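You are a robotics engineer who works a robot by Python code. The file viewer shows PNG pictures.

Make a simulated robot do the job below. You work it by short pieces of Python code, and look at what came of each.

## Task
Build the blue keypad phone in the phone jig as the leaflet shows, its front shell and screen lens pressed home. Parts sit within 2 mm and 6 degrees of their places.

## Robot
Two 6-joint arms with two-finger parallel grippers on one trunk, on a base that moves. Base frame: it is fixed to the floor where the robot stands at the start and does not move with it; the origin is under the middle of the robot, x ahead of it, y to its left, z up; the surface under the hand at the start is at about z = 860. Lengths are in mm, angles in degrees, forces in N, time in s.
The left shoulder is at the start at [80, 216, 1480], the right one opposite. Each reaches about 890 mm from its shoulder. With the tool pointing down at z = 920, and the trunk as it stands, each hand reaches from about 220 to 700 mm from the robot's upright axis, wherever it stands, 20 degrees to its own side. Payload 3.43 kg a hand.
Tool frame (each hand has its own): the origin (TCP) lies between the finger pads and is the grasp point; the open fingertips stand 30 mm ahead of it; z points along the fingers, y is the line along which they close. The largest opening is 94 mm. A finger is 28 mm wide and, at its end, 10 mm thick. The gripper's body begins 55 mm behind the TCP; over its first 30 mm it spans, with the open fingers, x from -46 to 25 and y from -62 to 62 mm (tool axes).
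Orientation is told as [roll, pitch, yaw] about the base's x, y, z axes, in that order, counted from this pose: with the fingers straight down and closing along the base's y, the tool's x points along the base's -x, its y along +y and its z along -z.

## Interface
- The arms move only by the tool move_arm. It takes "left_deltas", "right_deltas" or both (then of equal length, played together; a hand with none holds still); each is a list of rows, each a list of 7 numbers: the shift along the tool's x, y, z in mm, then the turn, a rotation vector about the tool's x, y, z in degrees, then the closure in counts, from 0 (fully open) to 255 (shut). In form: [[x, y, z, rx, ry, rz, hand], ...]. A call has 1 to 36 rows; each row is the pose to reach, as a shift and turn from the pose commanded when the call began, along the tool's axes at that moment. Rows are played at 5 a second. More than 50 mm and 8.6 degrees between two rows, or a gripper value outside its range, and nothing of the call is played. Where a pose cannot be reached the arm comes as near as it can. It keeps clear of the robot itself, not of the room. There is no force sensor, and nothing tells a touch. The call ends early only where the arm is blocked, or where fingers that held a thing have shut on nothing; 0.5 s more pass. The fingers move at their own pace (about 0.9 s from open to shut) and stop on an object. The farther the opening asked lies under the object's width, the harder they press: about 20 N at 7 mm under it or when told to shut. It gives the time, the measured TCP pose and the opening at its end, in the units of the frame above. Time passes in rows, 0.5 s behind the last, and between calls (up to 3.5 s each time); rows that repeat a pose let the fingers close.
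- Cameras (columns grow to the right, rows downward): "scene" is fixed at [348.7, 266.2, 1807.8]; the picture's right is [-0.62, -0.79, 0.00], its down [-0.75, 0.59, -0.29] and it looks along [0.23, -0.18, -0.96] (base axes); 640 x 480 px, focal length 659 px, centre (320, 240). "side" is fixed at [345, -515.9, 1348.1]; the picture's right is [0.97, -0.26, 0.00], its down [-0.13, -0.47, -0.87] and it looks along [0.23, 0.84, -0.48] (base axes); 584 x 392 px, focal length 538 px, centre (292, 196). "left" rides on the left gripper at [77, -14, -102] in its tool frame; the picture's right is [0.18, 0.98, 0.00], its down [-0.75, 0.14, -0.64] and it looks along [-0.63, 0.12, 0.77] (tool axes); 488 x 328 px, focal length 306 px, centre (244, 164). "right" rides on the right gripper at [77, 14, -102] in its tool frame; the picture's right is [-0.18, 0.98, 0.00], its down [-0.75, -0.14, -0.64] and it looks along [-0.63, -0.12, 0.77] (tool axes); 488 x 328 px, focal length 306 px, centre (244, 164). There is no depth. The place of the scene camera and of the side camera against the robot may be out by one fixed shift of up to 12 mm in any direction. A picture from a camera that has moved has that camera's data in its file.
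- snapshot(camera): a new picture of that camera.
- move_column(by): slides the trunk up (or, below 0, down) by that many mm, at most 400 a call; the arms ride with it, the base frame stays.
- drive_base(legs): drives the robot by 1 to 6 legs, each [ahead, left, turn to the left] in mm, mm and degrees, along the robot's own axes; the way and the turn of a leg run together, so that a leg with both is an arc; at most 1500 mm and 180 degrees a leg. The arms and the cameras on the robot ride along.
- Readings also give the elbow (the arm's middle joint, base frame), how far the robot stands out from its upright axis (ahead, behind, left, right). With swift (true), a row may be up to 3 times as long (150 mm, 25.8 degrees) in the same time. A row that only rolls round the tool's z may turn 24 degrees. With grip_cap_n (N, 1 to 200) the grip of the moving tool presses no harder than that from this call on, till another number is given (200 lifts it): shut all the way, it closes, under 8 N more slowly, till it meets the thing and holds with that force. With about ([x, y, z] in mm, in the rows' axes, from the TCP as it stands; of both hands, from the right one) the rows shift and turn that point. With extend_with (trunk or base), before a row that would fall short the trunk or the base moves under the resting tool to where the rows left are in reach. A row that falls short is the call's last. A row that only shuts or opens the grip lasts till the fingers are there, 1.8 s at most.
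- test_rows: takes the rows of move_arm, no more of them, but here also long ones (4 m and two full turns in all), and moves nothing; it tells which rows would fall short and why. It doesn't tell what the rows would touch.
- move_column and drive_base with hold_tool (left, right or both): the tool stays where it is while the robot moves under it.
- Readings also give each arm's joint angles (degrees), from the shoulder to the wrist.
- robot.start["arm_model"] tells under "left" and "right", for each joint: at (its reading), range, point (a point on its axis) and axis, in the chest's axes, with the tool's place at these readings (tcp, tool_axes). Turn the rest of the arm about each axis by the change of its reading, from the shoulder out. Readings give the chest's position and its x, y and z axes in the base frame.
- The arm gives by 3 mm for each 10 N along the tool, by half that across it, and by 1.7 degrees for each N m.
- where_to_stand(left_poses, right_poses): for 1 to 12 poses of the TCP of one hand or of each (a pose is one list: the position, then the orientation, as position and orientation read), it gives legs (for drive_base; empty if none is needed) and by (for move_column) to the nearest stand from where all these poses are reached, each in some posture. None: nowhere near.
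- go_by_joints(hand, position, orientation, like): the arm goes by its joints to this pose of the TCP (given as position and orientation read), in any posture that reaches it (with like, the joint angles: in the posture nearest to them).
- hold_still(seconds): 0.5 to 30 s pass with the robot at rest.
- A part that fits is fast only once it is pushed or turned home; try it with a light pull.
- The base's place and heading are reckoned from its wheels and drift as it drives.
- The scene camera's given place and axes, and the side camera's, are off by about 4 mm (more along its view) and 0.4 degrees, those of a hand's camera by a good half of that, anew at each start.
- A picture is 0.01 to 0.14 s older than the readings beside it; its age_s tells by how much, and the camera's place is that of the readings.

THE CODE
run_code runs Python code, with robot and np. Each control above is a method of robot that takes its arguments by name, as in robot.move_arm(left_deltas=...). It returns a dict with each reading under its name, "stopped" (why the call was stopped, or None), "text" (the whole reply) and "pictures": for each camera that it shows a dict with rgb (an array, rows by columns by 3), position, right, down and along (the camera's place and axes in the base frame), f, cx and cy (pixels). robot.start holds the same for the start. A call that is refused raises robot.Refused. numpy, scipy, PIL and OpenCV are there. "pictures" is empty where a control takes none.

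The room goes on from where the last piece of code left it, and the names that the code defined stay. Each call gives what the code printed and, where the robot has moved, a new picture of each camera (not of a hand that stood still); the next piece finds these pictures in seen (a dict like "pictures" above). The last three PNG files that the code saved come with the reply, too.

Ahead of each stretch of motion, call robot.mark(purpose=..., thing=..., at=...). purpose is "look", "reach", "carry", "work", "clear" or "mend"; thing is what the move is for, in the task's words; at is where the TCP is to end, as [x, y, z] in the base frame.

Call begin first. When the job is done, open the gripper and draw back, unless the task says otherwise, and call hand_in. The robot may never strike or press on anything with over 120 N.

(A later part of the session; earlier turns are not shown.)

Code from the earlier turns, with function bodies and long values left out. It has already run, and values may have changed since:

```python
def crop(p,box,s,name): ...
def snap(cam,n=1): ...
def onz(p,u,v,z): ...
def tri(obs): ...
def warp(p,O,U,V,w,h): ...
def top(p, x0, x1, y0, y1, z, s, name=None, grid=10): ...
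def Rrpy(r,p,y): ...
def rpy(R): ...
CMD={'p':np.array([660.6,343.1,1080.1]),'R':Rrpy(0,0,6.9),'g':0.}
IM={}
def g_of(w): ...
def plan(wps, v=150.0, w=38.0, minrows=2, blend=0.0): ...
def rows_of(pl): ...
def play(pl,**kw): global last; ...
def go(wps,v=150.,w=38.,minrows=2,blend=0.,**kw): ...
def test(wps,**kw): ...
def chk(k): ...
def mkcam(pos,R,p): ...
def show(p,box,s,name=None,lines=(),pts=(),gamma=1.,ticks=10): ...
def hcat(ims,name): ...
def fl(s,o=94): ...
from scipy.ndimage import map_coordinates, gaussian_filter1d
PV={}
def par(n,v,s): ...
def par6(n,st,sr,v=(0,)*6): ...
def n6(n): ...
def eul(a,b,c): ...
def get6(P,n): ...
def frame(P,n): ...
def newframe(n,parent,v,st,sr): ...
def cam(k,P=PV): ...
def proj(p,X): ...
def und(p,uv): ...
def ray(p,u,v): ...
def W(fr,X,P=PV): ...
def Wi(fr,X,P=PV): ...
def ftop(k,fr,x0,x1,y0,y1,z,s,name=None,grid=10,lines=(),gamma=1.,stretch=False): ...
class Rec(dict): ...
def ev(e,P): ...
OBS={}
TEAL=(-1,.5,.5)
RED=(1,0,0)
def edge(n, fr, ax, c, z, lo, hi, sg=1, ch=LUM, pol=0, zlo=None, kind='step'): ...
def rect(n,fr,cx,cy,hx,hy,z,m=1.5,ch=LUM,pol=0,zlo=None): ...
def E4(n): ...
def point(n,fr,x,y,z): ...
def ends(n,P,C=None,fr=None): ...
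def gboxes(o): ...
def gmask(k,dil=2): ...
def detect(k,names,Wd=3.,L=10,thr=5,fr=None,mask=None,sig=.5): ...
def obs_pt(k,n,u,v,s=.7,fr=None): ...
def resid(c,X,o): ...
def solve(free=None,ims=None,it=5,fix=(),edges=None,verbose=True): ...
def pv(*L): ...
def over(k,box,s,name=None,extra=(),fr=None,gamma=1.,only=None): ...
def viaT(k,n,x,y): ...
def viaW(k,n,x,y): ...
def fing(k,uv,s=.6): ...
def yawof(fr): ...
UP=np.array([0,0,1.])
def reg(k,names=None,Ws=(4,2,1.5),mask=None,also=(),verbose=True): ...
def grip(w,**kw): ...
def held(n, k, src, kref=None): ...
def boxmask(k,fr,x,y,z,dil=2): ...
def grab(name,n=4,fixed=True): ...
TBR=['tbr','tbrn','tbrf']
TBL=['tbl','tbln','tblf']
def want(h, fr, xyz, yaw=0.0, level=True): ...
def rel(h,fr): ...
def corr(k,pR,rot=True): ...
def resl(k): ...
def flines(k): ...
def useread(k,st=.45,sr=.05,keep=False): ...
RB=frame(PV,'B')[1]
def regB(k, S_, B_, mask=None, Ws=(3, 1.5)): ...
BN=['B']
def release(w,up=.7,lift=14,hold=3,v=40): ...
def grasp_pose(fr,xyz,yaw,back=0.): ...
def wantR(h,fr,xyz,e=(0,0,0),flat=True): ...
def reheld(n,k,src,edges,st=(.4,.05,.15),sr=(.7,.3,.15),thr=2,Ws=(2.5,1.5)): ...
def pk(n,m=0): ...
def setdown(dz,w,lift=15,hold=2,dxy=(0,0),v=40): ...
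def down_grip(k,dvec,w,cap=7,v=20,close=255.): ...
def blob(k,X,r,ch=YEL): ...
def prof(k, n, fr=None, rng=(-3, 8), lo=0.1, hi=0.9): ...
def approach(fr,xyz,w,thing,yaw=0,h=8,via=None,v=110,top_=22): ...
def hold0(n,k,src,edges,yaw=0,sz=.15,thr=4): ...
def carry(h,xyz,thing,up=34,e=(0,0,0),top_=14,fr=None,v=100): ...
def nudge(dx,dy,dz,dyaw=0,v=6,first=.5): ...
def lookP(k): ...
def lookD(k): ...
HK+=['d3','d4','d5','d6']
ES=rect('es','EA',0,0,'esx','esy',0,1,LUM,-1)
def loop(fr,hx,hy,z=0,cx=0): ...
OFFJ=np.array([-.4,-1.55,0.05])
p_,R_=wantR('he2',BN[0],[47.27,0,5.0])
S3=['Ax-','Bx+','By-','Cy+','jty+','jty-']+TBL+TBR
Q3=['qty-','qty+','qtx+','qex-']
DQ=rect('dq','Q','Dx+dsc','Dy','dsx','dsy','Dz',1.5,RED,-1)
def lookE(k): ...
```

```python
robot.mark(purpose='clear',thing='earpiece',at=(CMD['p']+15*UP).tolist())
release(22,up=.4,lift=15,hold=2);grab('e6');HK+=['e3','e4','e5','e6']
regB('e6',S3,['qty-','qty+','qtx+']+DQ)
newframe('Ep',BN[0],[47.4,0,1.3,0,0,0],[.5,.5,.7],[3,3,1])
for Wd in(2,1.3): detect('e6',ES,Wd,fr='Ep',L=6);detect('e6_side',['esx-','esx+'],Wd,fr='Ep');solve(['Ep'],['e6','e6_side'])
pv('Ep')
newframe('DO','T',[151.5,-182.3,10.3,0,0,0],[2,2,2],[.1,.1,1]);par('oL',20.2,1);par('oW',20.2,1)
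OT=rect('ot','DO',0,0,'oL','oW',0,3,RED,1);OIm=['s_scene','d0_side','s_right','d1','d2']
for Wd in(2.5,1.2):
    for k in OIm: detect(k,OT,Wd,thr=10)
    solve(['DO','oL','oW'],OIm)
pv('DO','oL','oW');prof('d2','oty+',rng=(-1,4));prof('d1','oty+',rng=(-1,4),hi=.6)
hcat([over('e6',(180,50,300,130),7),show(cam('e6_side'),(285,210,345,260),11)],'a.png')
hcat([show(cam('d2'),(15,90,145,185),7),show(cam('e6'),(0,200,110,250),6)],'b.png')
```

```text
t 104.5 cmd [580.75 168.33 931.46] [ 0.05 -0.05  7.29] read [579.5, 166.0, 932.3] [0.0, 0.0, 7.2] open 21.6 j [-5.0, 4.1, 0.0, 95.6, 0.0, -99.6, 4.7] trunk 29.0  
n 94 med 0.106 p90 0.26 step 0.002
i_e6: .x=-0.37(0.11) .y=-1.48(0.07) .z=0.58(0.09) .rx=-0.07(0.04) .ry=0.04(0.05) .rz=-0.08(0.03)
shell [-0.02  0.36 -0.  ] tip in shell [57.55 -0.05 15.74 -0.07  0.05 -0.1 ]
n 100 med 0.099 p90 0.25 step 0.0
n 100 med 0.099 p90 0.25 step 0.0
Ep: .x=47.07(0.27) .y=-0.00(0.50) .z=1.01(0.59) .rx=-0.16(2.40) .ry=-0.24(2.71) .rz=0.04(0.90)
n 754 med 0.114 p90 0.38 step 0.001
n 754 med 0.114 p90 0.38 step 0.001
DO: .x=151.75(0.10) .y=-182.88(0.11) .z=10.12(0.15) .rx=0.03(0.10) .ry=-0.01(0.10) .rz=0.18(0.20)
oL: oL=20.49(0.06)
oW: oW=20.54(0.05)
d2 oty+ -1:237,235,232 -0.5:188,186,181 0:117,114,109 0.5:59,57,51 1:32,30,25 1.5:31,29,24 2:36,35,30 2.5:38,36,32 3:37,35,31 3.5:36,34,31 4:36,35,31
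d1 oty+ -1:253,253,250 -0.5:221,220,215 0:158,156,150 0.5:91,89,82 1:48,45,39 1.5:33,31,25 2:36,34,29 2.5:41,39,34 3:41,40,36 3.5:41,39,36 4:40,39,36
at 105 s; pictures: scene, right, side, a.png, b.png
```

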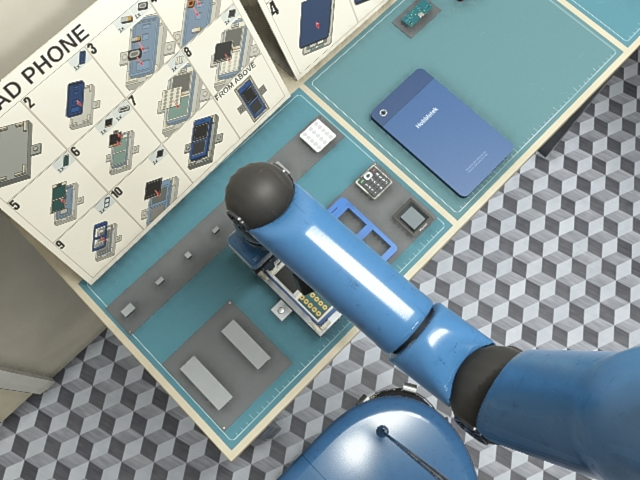

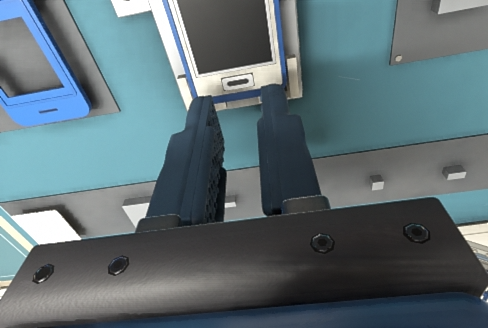

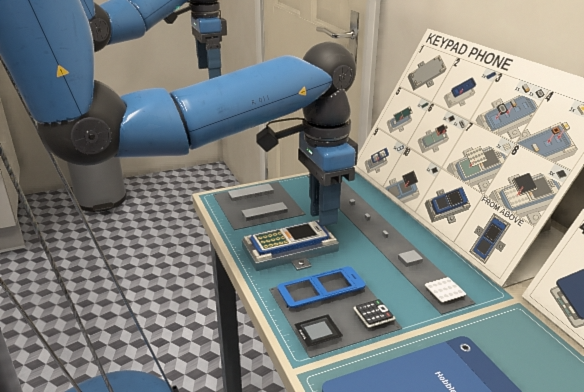

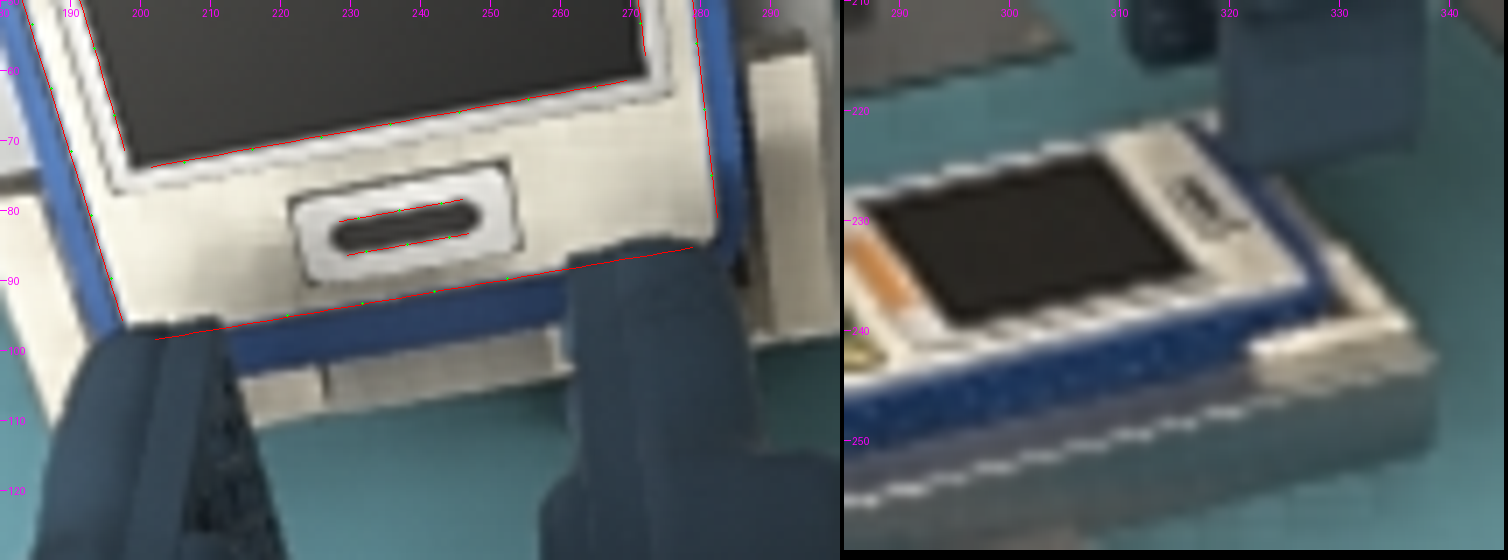

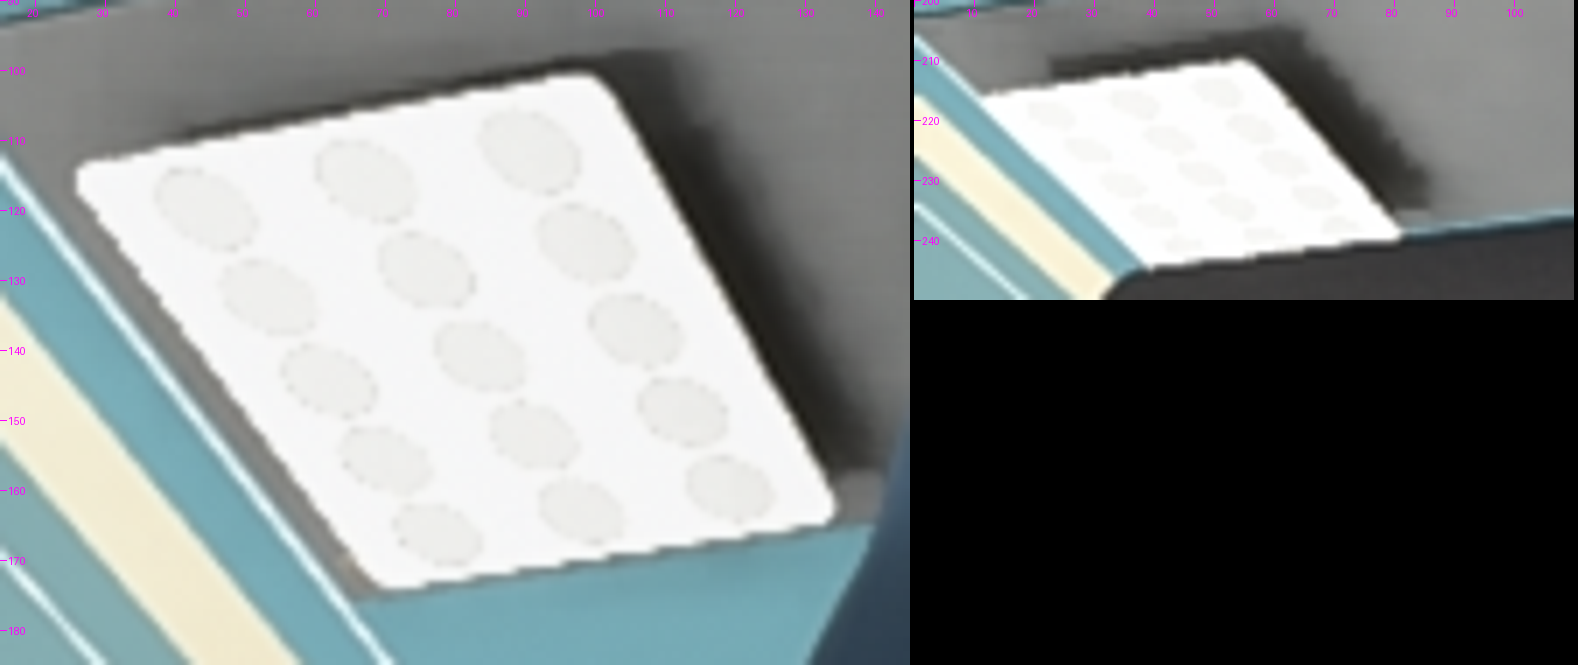

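```python
approach('DO',[12,0,-1.5],52,'dome sheet',h=7,top_=18);grab('o1')
SO=['Ax-','Ly-','Ly-2','My-','Lx+']
reg('o1',SO+OT,also=['DO'],verbose=False);HK.append('o1');solve(['DO','oL','oW','i_o1'],OIm+['o1']);resl('o1');pv('DO','oL','oW','i_o1');print(rel('DO','@o1'))
over('o1',(0,0,488,250),3,'a.png');
```

```text
t 107.9 cmd [712.91  -2.15 905.61] [0.   0.   7.45] read [712.3, -4.7, 906.0] [0.1, -0.2, 7.3] open 52.7 j [17.2, 27.4, 0.0, 57.8, 0.0, -85.0, -17.6] trunk 29.0  
n 805 med 0.121 p90 0.38 step 0.021
o1 {'Ax-': -0.04, 'Ly-': -0.04, 'Ly-2': -0.28, 'My-': 0.17, 'Lx+': 1.06, 'otx-': 0.04, 'otx+': -0.21, 'oty-': -0.31, 'oty+': 0.22}
DO: .x=151.67(0.08) .y=-182.82(0.08) .z=10.18(0.12) .rx=-0.05(0.09) .ry=-0.01(0.10) .rz=0.08(0.15)
oL: oL=20.42(0.05)
oW: oW=20.43(0.04)
i_o1: .x=-0.25(0.08) .y=-1.99(0.08) .z=0.19(0.16) .rx=0.12(0.05) .ry=-0.16(0.05) .rz=-0.18(0.04)
[-12.22   0.45  -5.46  -0.1    0.11   0.08]
at 108 s; pictures: scene, right, side, a.png
```

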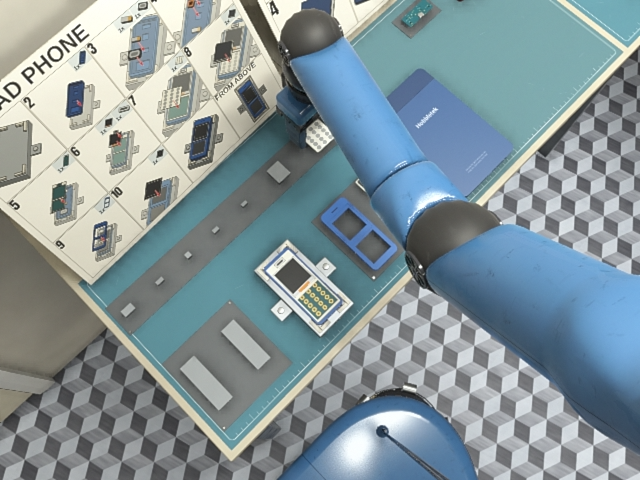

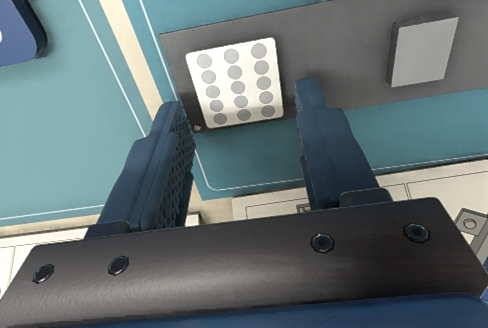

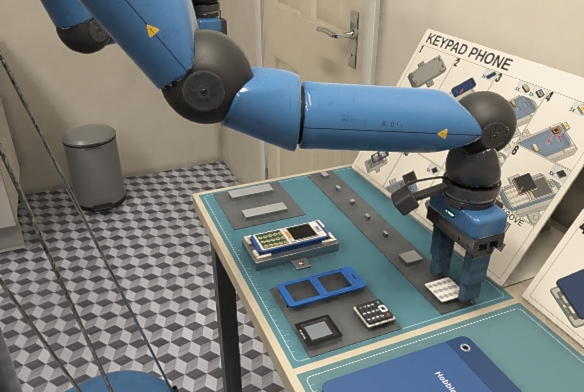

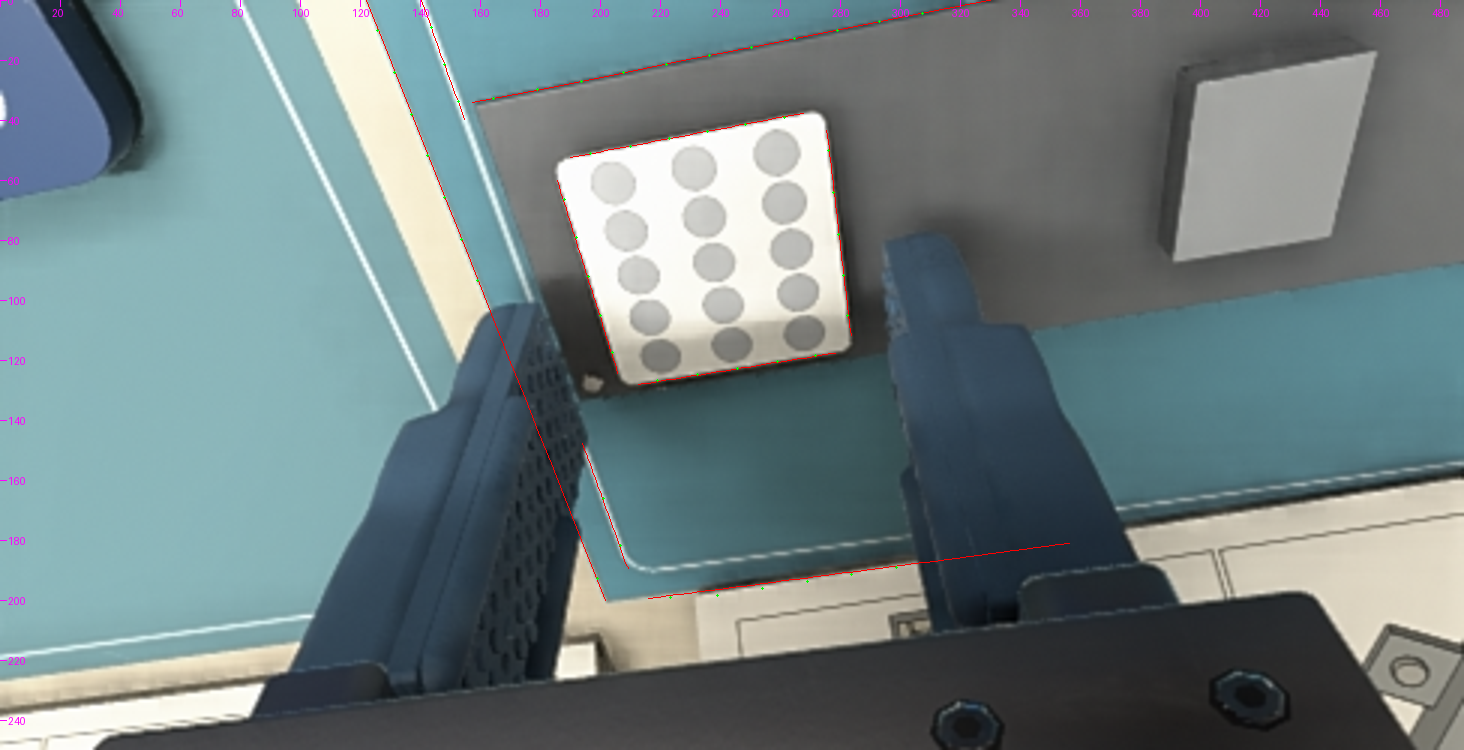

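```python
for kk in [kk for kk in OBS if kk[1]=='Lx+']: del OBS[kk]
SO=['Ax-','Ly-','Ly-2','My-','Ax+2'];edge('Ax+2','T',0,'Ax1','trz',-150,-50,1,TEAL,-1,'trl')
detect('o1',SO,2,L=14)
import time;t0=time.time();solve(it=3,fix=['h*','Dx','Dy','Dz']);print(time.time()-t0)
pv('mount','T','J','DO','oL','oW','i_o1','q*','k_right','f_right');d=rel('DO','@o1');print(d)
go([(CMD['p']+frame(PV,'@o1')[1]@[0,d[1]*.5,d[2]-1.55],None,47)],v=20);grab('o2');HK.append('o2')
reg('o2',SO+OT);print(rel('DO','@o2'))
```

```text
n 6206 med 0.07 p90 0.23 step 0.124
7.003814935684204
mount: .x=0.60(0.11) .y=1.36(0.06) .z=1.03(0.12) .rx=-0.09(0.02) .ry=-0.25(0.02) .rz=-0.08(0.02)
T: .x=527.00 .y=157.00 .z=860.11(0.10) .rx=0.04(0.02) .ry=-0.00(0.03) .rz=7.31(0.02)
J: .x=-3.34(0.08) .y=2.67(0.07) .z=15.25(0.08) .rx=0.00 .ry=0.00 .rz=-0.00(0.02)
DO: .x=151.67(0.13) .y=-182.48(0.19) .z=10.35(0.15) .rx=-0.02(0.09) .ry=-0.01(0.10) .rz=0.04(0.15)
oL: oL=20.45(0.05)
oW: oW=20.42(0.05)
i_o1: .x=-0.28(0.14) .y=-1.52(0.18) .z=0.39(0.17) .rx=0.11(0.05) .ry=-0.20(0.05) .rz=-0.14(0.04)
q*: qL=52.90(0.03) qW=22.35(0.02) qkc=-29.32(0.02) qkx=20.35(0.02) qky=20.34(0.02) qdc=18.06(0.03) qdx=23.04(0.03) qdy=20.28(0.02) qec=47.27(0.04) qex=3.54(0.03) qey=8.08(0.03) qH=2.44(0.11) qD=1.70
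k_right: k_right=0.02(0.07)
f_right: f_right=0.21(0.08)
[-12.16   0.43  -5.64  -0.07   0.19   0.04]
t 109.6 cmd [712.91  -1.92 898.42] [0.   0.   7.45] read [714.0, -3.8, 899.6] [0.1, -0.2, 7.3] open 46.7 j [17.1, 28.0, 0.0, 55.6, 0.0, -83.4, -17.6] trunk 29.0  
n 57 med 0.103 p90 0.21 step 0.0
i_o2: .x=0.37(0.07) .y=-1.49(0.06) .z=0.46(0.13) .rx=0.10(0.04) .ry=-0.19(0.05) .rz=-0.14(0.04)
[-12.8    0.27   1.48  -0.06   0.19   0.03]
at 110 s; pictures: scene, right, side
```

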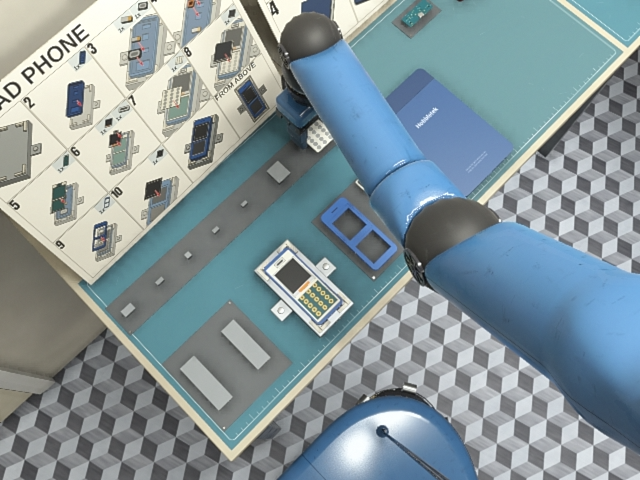

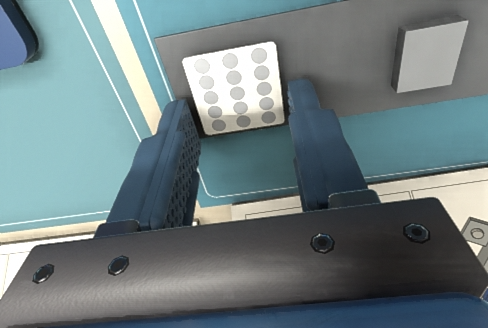

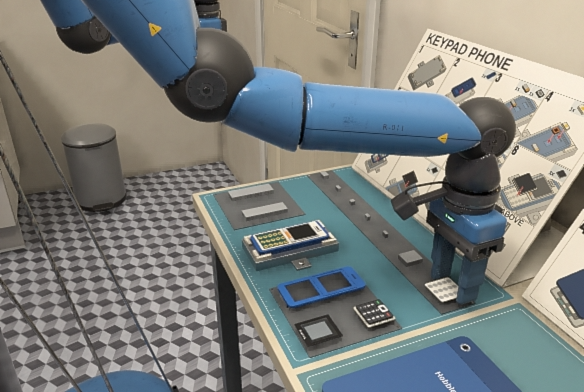

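```python
grip(32,grip_cap_n=6);grab('o3');HK.append('o3')
reg('o3',SO);print(rel('DO','@o3'))
hold0('ho3','o3','DO',OT,sz=.15)
over('o3',(160,30,320,150),6,'a.png');
```

```text
t 110.7 cmd [712.91  -1.92 898.42] [0.   0.   7.45] read [712.5, -3.6, 899.7] [0.1, -0.1, 7.3] open 40.0 j [17.2, 27.9, 0.0, 55.7, 0.0, -83.4, -17.6] trunk 29.0  
n 36 med 0.057 p90 0.12 step 0.0
i_o3: .x=-0.25(0.10) .y=-1.49(0.11) .z=0.15(0.19) .rx=0.10(0.05) .ry=-0.08(0.05) .rz=-0.13(0.04)
[-12.14   0.19   1.77  -0.07   0.08   0.03]
ho3: .x=-12.09(0.08) .y=-0.09(0.07) .z=1.70(0.14) .rx=0.30(0.63) .ry=0.24(0.30) .rz=0.09(0.31)
o3 {'Ax-': -0.07, 'Ly-': -0.03, 'My-': 0.03, 'Ax+2': 0.09, 'otx-': 0.02, 'otx+': -0.02, 'oty-': -0.1, 'oty+': 0.11}
at 111 s; pictures: scene, right, side, a.png
```

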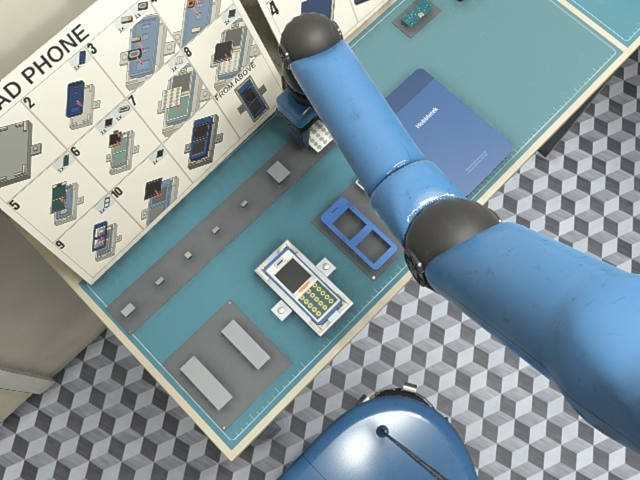

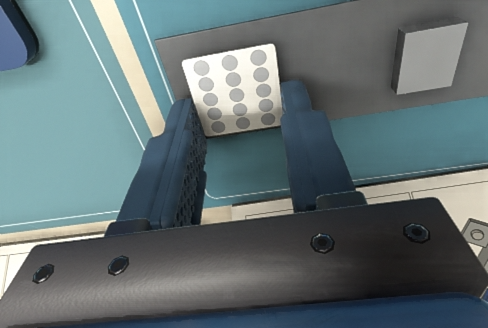

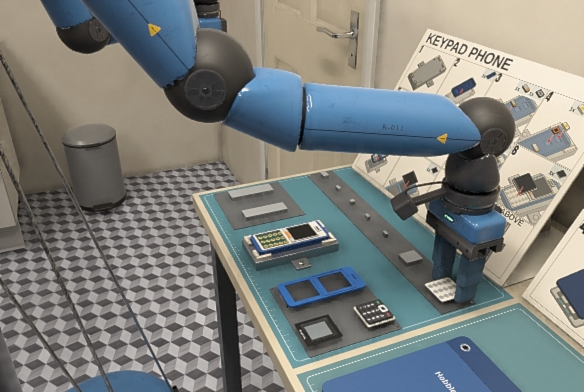

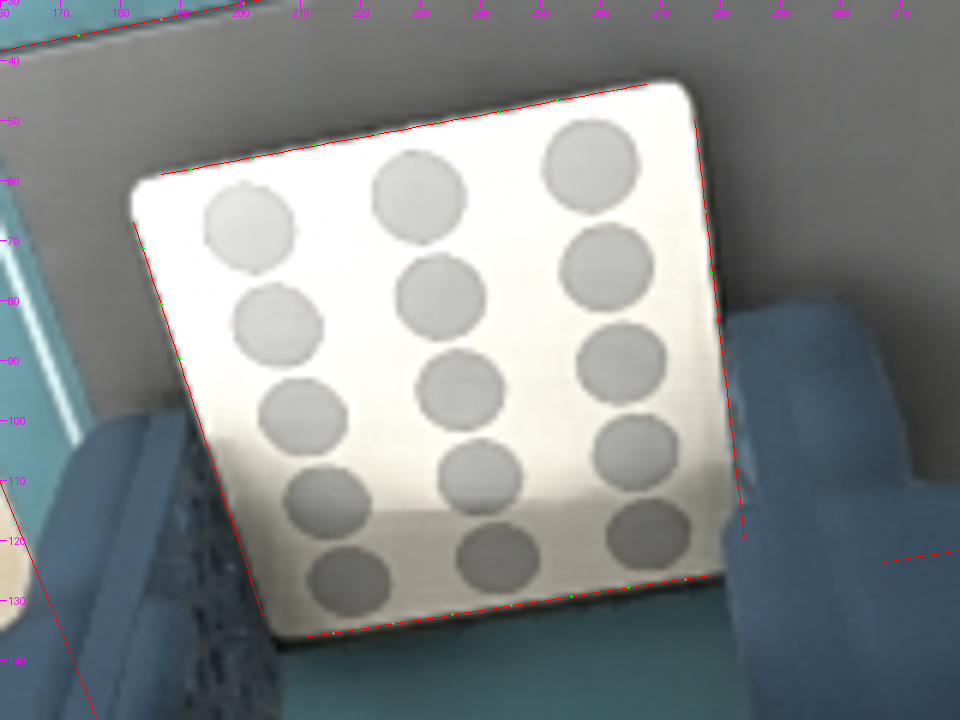

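```python
PV['ho3.rz']=0;PV['ho3.y']=0
carry('ho3',[-29.1,0,5.2],'dome sheet',up=40,e=(0,-6,0),v=110)
S4=['Bx+','By-','Cy+','Cx-','jty+','jty-','konr']+TBL+TBR
Q4=['qtx-','qkx-','qty-','qty+','qtx+']+DQ
OE=['otx-','otx+','oty-','oty+']
grab('o4')
newframe('ho4','@o4',[PV[a] for a in n6('ho3')],(.3,.05,.08),(.5,.7,.2))
regB('o4',S4,Q4,mask=boxmask('o4','ho4',(-20.2,20.2),(-20.2,20.2),(-1,0),0));print('=>',rel('ho4',BN[0]));resl('o4')
hcat([over('o4',(150,0,330,150),5,None,extra=OT,fr='ho4'),show(cam('o3'),(150,0,330,150),5)],'a.png')
def dome_pts(k,fr):
    a=IM[k]['rgb'].astype(float).mean(2);c=cam(k);out=[]
    for x in(-16,-8,0,8,16):
        for y in(-12.5,0,12.5):
            th=np.linspace(0,2*np.pi,32,endpoint=False);rr=np.arange(2,4.6,.1)
            X=np.stack([x+rr[None]*np.cos(th)[:,None],y+rr[None]*np.sin(th)[:,None],np.zeros((32,len(rr)))],-1)
            uv=proj(c,W(fr,X))-.5;pr=map_coordinates(a,[uv[...,1],uv[...,0]],order=3);r_=rr[np.gradient(pr,axis=1).argmax(1)]
            A=np.c_[np.ones(32),np.cos(th),np.sin(th)];w=np.ones(32)
            for _ in range(4): s=np.linalg.lstsq(A*w[:,None],r_*w,rcond=None)[0];w=1/np.sqrt(1+((r_-A@s)/.15)**2)
            out.append(s[1:])
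    return np.array(out)
D0=dome_pts('o3','ho3');print((dome_pts('o4','ho4')-D0).round(2).T)
```

```text
t 114.4 cmd [503.89 158.57 920.76] [ 0.04 -6.    7.33] read [502.6, 156.8, 921.6] [0.2, -5.7, 7.1] open 40.0 j [-6.6, -11.4, 0.0, 109.5, -0.5, -92.4, 6.3] trunk 29.0  
n 95 med 0.082 p90 0.24 step 0.0
i_o4: .x=-0.17(0.09) .y=-1.14(0.06) .z=0.05(0.08) .rx=0.09(0.04) .ry=0.31(0.04) .rz=-0.15(0.03)
shell [0.06 0.43 0.04] tip in shell [-16.77   0.4    4.76   0.13  -5.71  -0.18]
=> [-28.96   0.43   5.25   0.43  -5.47  -0.18]
o4 {'Bx+': 0.14, 'By-': -0.0, 'Cy+': 0.02, 'Cx-': -0.1, 'jty+': -0.34, 'jty-': 0.14, 'konr': 0.02, 'tbl': 0.07, 'tbln': -0.05, 'tbr': 0.29, 'tbrn': -0.18, 'qtx-': 0.18, 'qkx-': -0.07, 'qty-': 0.0, 'qty+': -0.02, 'qtx+': 0.11, 'dqx-': -0.07, 'dqx+': -0.27, 'dqy-': 0.01}
[[ 0.03  0.05  0.02  0.06  0.03  0.03 -0.   -0.    0.01  0.01 -0.    0.    0.02 -0.    0.01]
 [-0.    0.01  0.01 -0.03 -0.01 -0.01  0.01 -0.02  0.   -0.    0.02 -0.01 -0.   -0.01  0.01]]
at 114 s; pictures: scene, right, side, a.png
```

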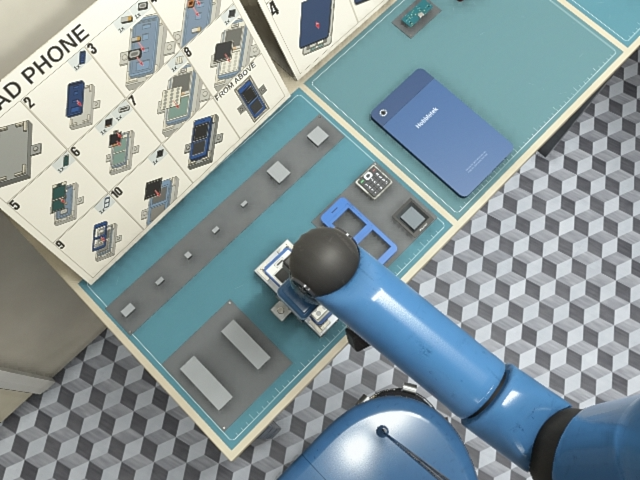

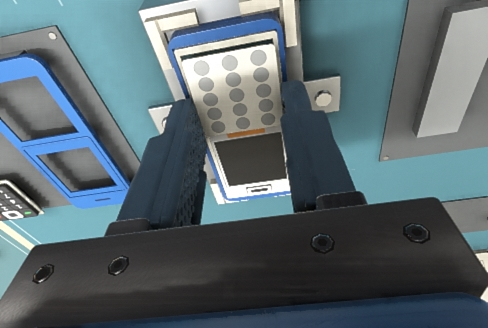

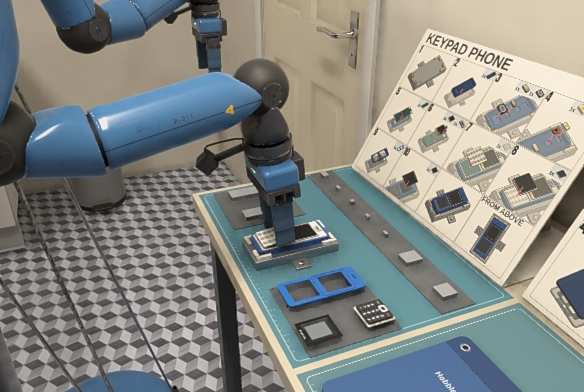

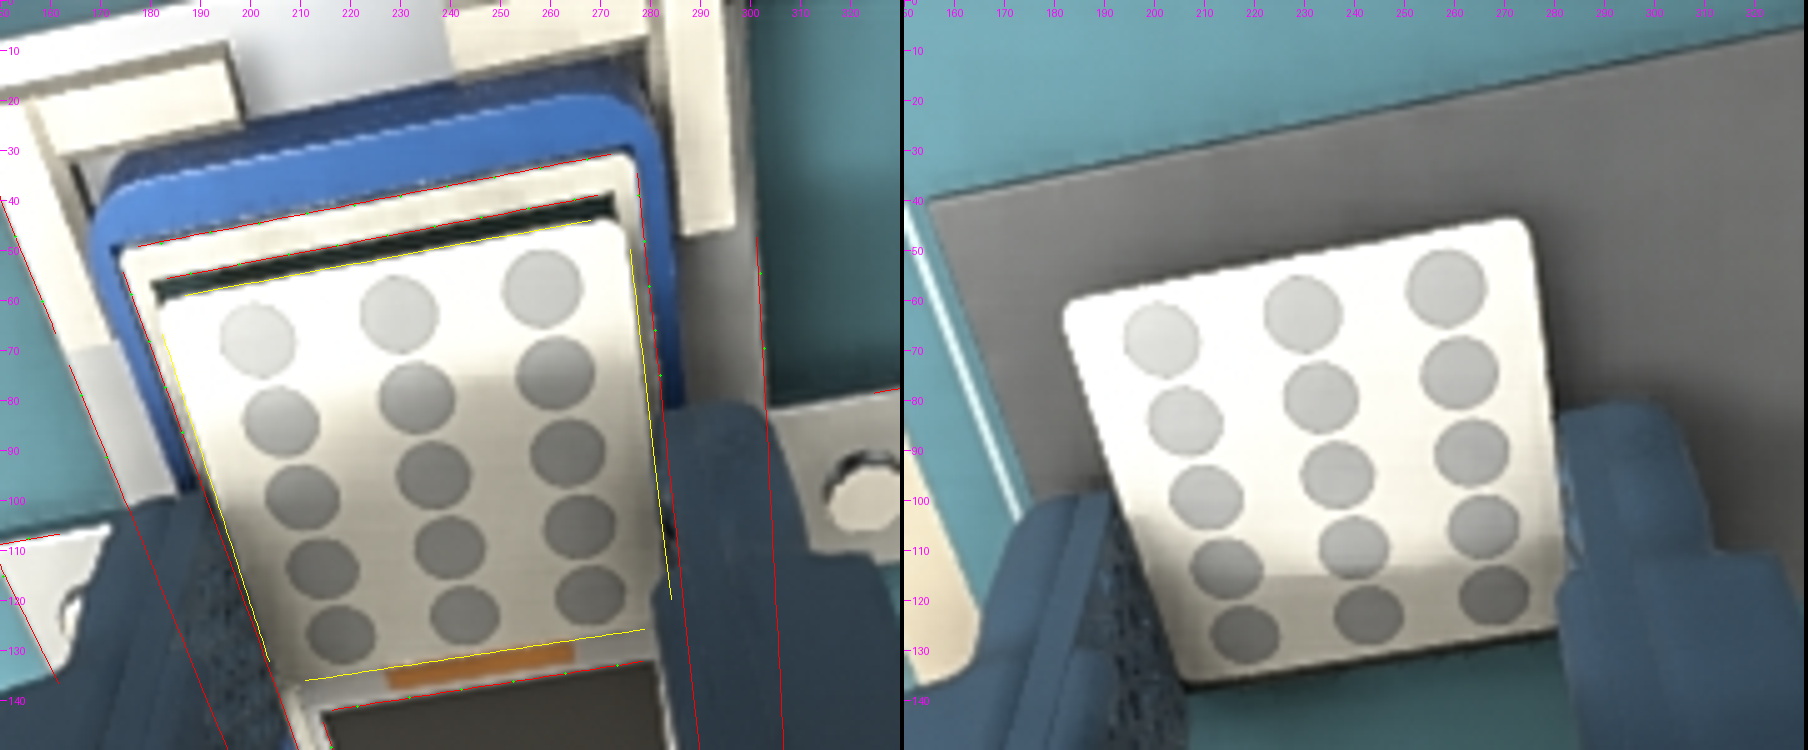

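```python
def lookO(k):
    grab(k);newframe('h'+k,'@'+k,[PV[a] for a in n6('ho3')],(.3,.05,.08),(.5,.7,.2))
    regB(k,S4,Q4,mask=boxmask(k,'h'+k,(-20.2,20.2),(-20.2,20.2),(-1,0),0));print('=>',rel('h'+k,BN[0]));dd=(dome_pts(k,'h'+k)-D0).reshape(5,3,2).mean(1);print('slip',dd.round(2).T)
nudge(-.1,-.3,-2.0,0);lookO('o5')
```

```text
t 115.3 cmd [503.83 158.26 918.76] [ 0.04 -6.    7.33] read [503.5, 156.7, 919.3] [0.3, -5.7, 7.1] open 40.0 j [-6.5, -11.4, 0.0, 109.2, -0.5, -92.0, 6.2] trunk 29.0  
n 85 med 0.073 p90 0.23 step 0.0
i_o5: .x=-0.20(0.09) .y=-1.37(0.06) .z=0.17(0.08) .rx=0.16(0.04) .ry=0.31(0.04) .rz=-0.15(0.03)
shell [0.08 0.39 0.06] tip in shell [-16.94  -0.04   2.87   0.2   -5.71  -0.2 ]
=> [-29.13   0.     3.36   0.5   -5.48  -0.2 ]
slip [[ 0.03  0.03  0.    0.    0.02]
 [ 0.01 -0.02  0.    0.   -0.  ]]
at 115 s; pictures: scene, side
```

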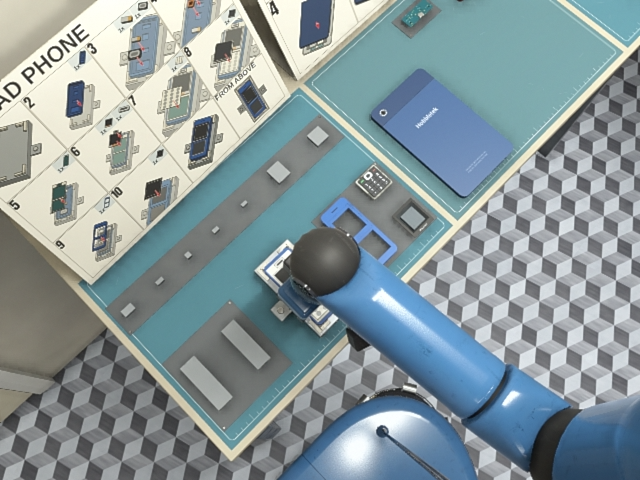

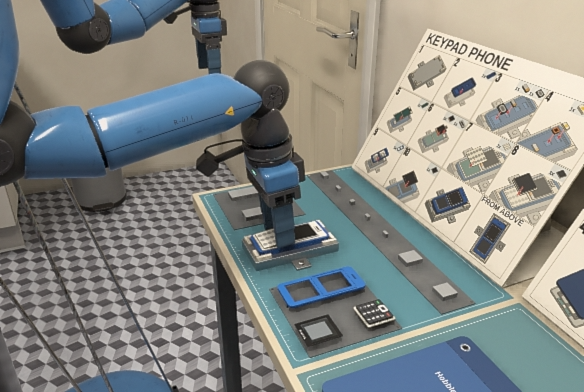

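```python
go([(CMD['p']+RB@[0,0,-1.0],None,None),(CMD['p']+RB@[-.35,0,-1.2],None,None)],v=5);lookO('o6')
```

```text
t 116.2 cmd [503.48 158.21 917.56] [ 0.04 -6.    7.33] read [504.1, 155.9, 917.7] [0.3, -5.7, 7.1] open 40.0 j [-6.4, -11.5, 0.0, 109.0, -0.4, -91.7, 6.1] trunk 29.0  
n 85 med 0.122 p90 0.3 step 0.0
i_o6: .x=-0.26(0.09) .y=-2.01(0.06) .z=-0.16(0.08) .rx=0.15(0.04) .ry=0.31(0.04) .rz=-0.16(0.03)
shell [-0.19  0.19  0.18] tip in shell [-17.17  -0.45   1.35   0.19  -5.72  -0.33]
=> [-29.36  -0.38   1.84   0.49  -5.48  -0.33]
slip [[ 0.04  0.03  0.01  0.01  0.  ]
 [ 0.01 -0.01  0.    0.    0.  ]]
at 116 s; pictures: scene, side
```

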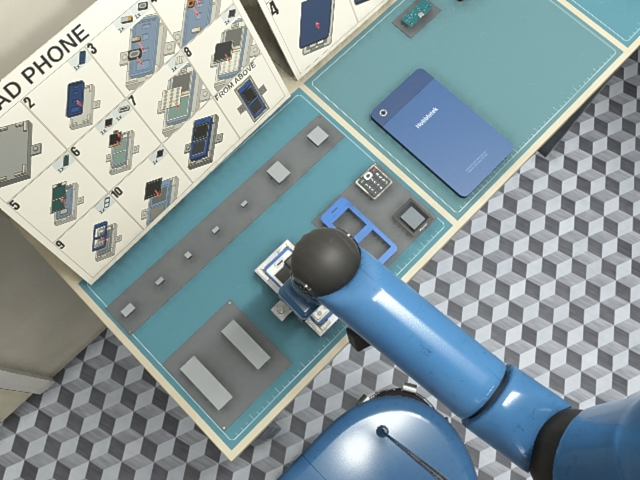

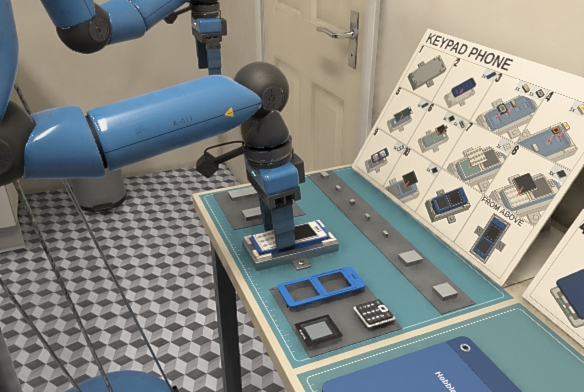

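```python
nudge(-.05,.25,.12,.1);lookO('o7')
```

```text
t 117.0 cmd [503.4  158.46 917.68] [ 0.04 -6.    7.43] read [502.0, 155.7, 918.6] [0.3, -5.7, 7.1] open 40.0 j [-6.4, -11.5, 0.0, 109.1, -0.5, -91.9, 6.1] trunk 29.0  
n 85 med 0.077 p90 0.23 step 0.0
i_o7: .x=-0.33(0.09) .y=-2.35(0.06) .z=0.32(0.08) .rx=0.15(0.04) .ry=0.31(0.04) .rz=-0.24(0.03)
shell [-0.17  0.15  0.21] tip in shell [-17.35  -0.46   1.94   0.19  -5.71  -0.34]
=> [-29.55  -0.4    2.44   0.49  -5.47  -0.34]
slip [[ 0.06  0.04  0.02  0.01  0.01]
 [ 0.01 -0.02  0.    0.    0.01]]
at 117 s; pictures: scene, side
```

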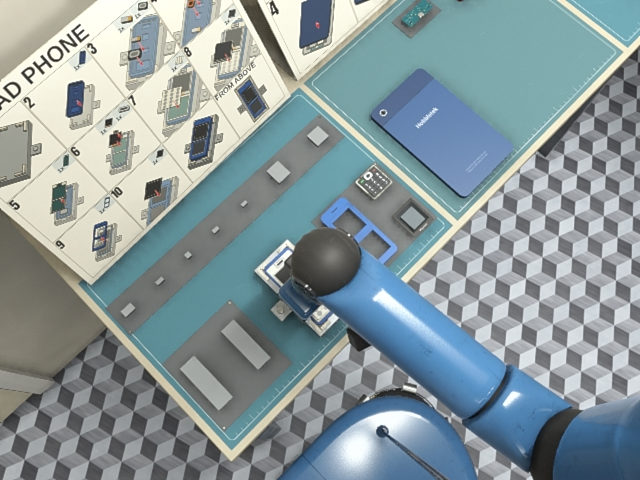

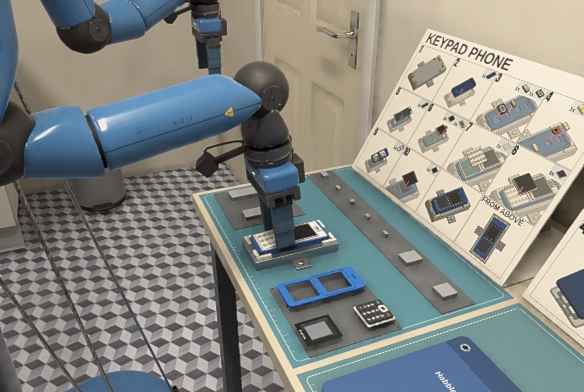

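```python
robot.mark(purpose='clear',thing='dome sheet',at=(CMD['p']+15*UP).tolist())
release(46,up=-.3,lift=15,hold=2);grab('o8');HK+=['o4','o5','o6','o7','o8']
regB('o8',S4,['qtx-','qty-','qty+','qtx+']+DQ)
def fitdome(k,n):
    for _ in range(3):
        dd=dome_pts(k,n);i=0
        for x in(-16,-8,0,8,16):
            for y in(-12.5,0,12.5):
                point(f'dm{i}','DO',x+D0[i,0],y+D0[i,1],0);uv=proj(cam(k),W(n,[x+dd[i,0],y+dd[i,1],0]))
                if not gmask(k)[int(np.clip(uv[1],0,327)),int(np.clip(uv[0],0,487))]: obs_pt(k,f'dm{i}',*uv,.15,fr=n)
                i+=1
        solve([n],[k],verbose=False)
    pv(n)
newframe('Op',BN[0],[-29.3,0,-.6,0,0,0],[.5,.5,1],[3,3,1]);fitdome('o8','Op')
hcat([over('o8',(150,0,330,150),6,None,only=[]),show(cam('o8_side'),(245,215,305,265),10)],'a.png')
```

```text
t 118.8 cmd [503.4  158.46 932.38] [ 0.04 -6.    7.43] read [504.0, 158.0, 932.1] [0.3, -5.8, 7.6] open 45.8 j [-6.5, -11.4, 0.0, 111.7, -0.4, -94.4, 5.7] trunk 29.0  
n 105 med 0.089 p90 0.22 step 0.0
i_o8: .x=-0.55(0.09) .y=-1.61(0.07) .z=0.00(0.08) .rx=0.15(0.04) .ry=0.24(0.04) .rz=0.25(0.03)
shell [-0.15  0.21  0.17] tip in shell [-17.46   0.25  16.33   0.18  -5.79   0.19]
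Op: .x=-29.28(0.13) .y=-0.09(0.03) .z=-1.30(0.24) .rx=0.29(0.28) .ry=0.15(0.26) .rz=-0.44(0.10)
at 119 s; pictures: scene, right, side, a.png
```

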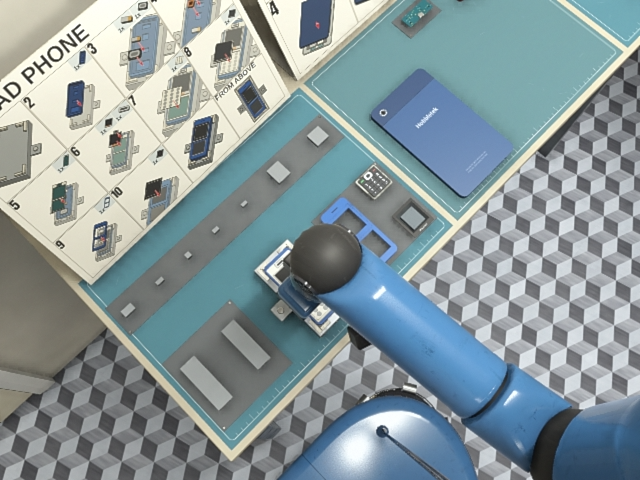

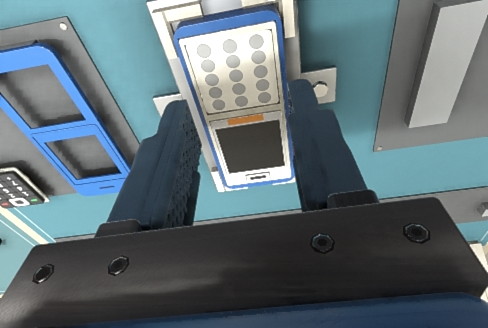

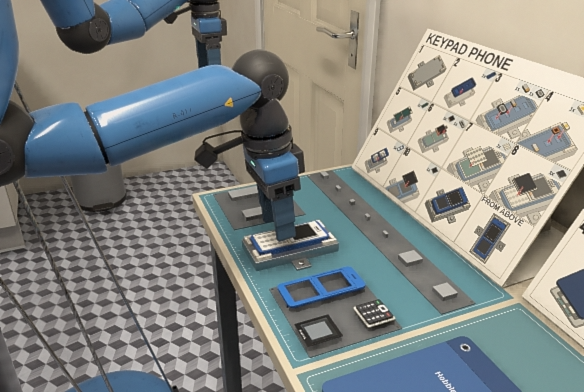

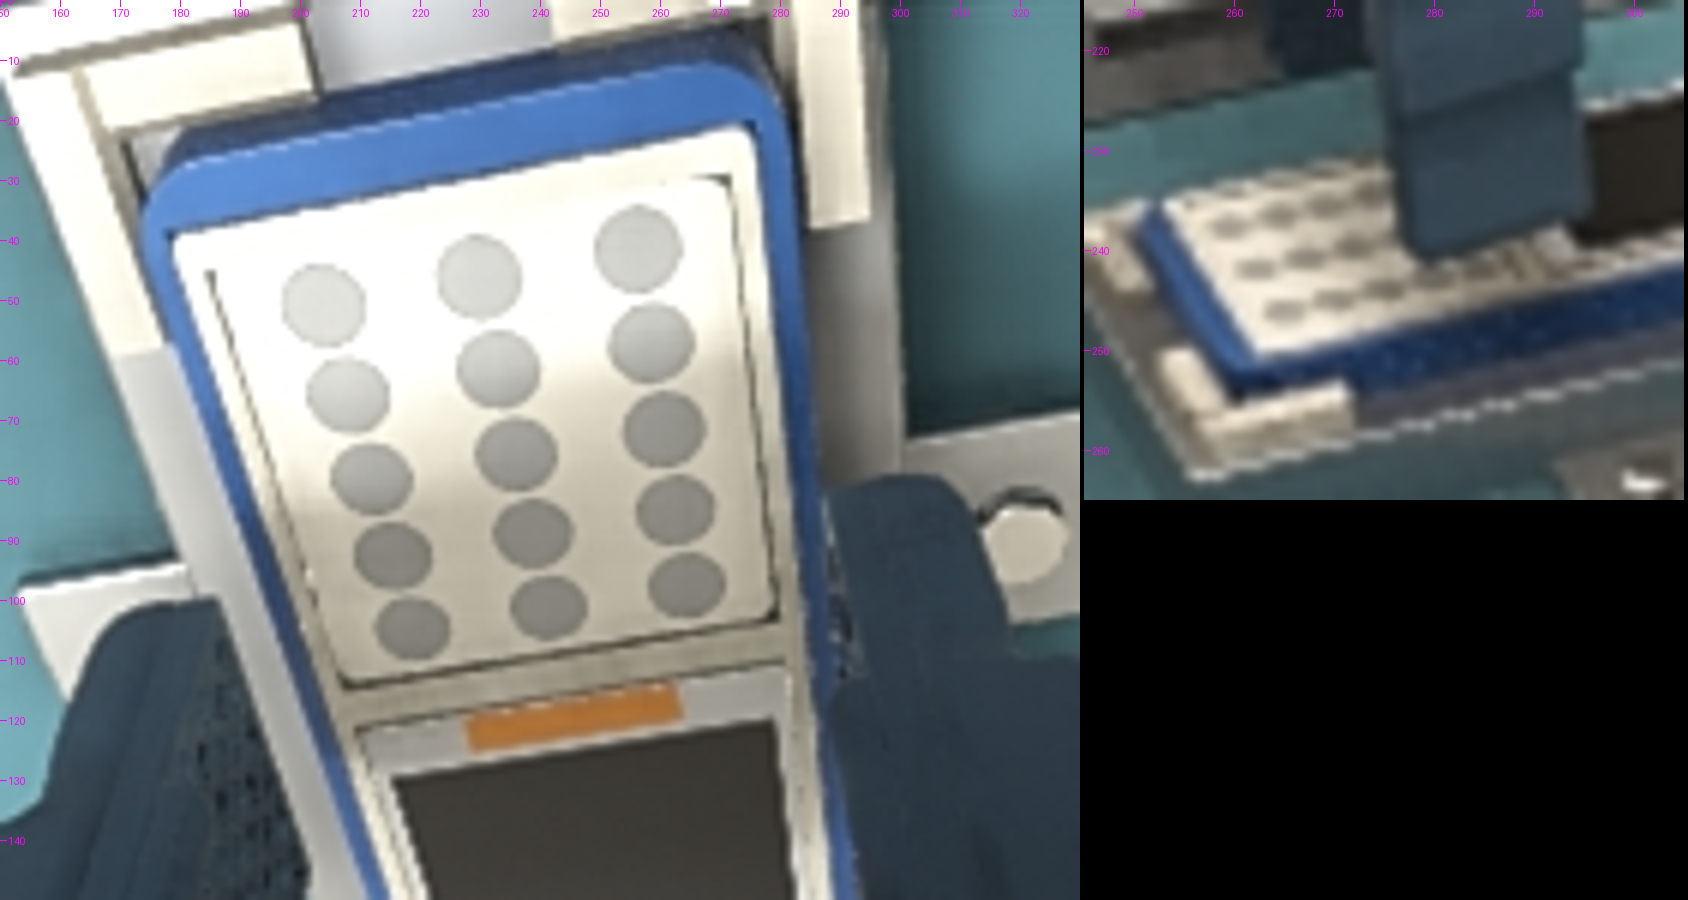

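```python
hcat([ftop(k,'T',5,68,-215,-160,13,7) for k in ['d0_scene','d0_side','s_right','o8']],'a.png')
hcat([show(cam('d0_side'),(340,290,405,340),12),show(cam('o8'),(0,155,65,215),12)],'b.png')
```

```text
at 119 s; pictures: a.png, b.png
```

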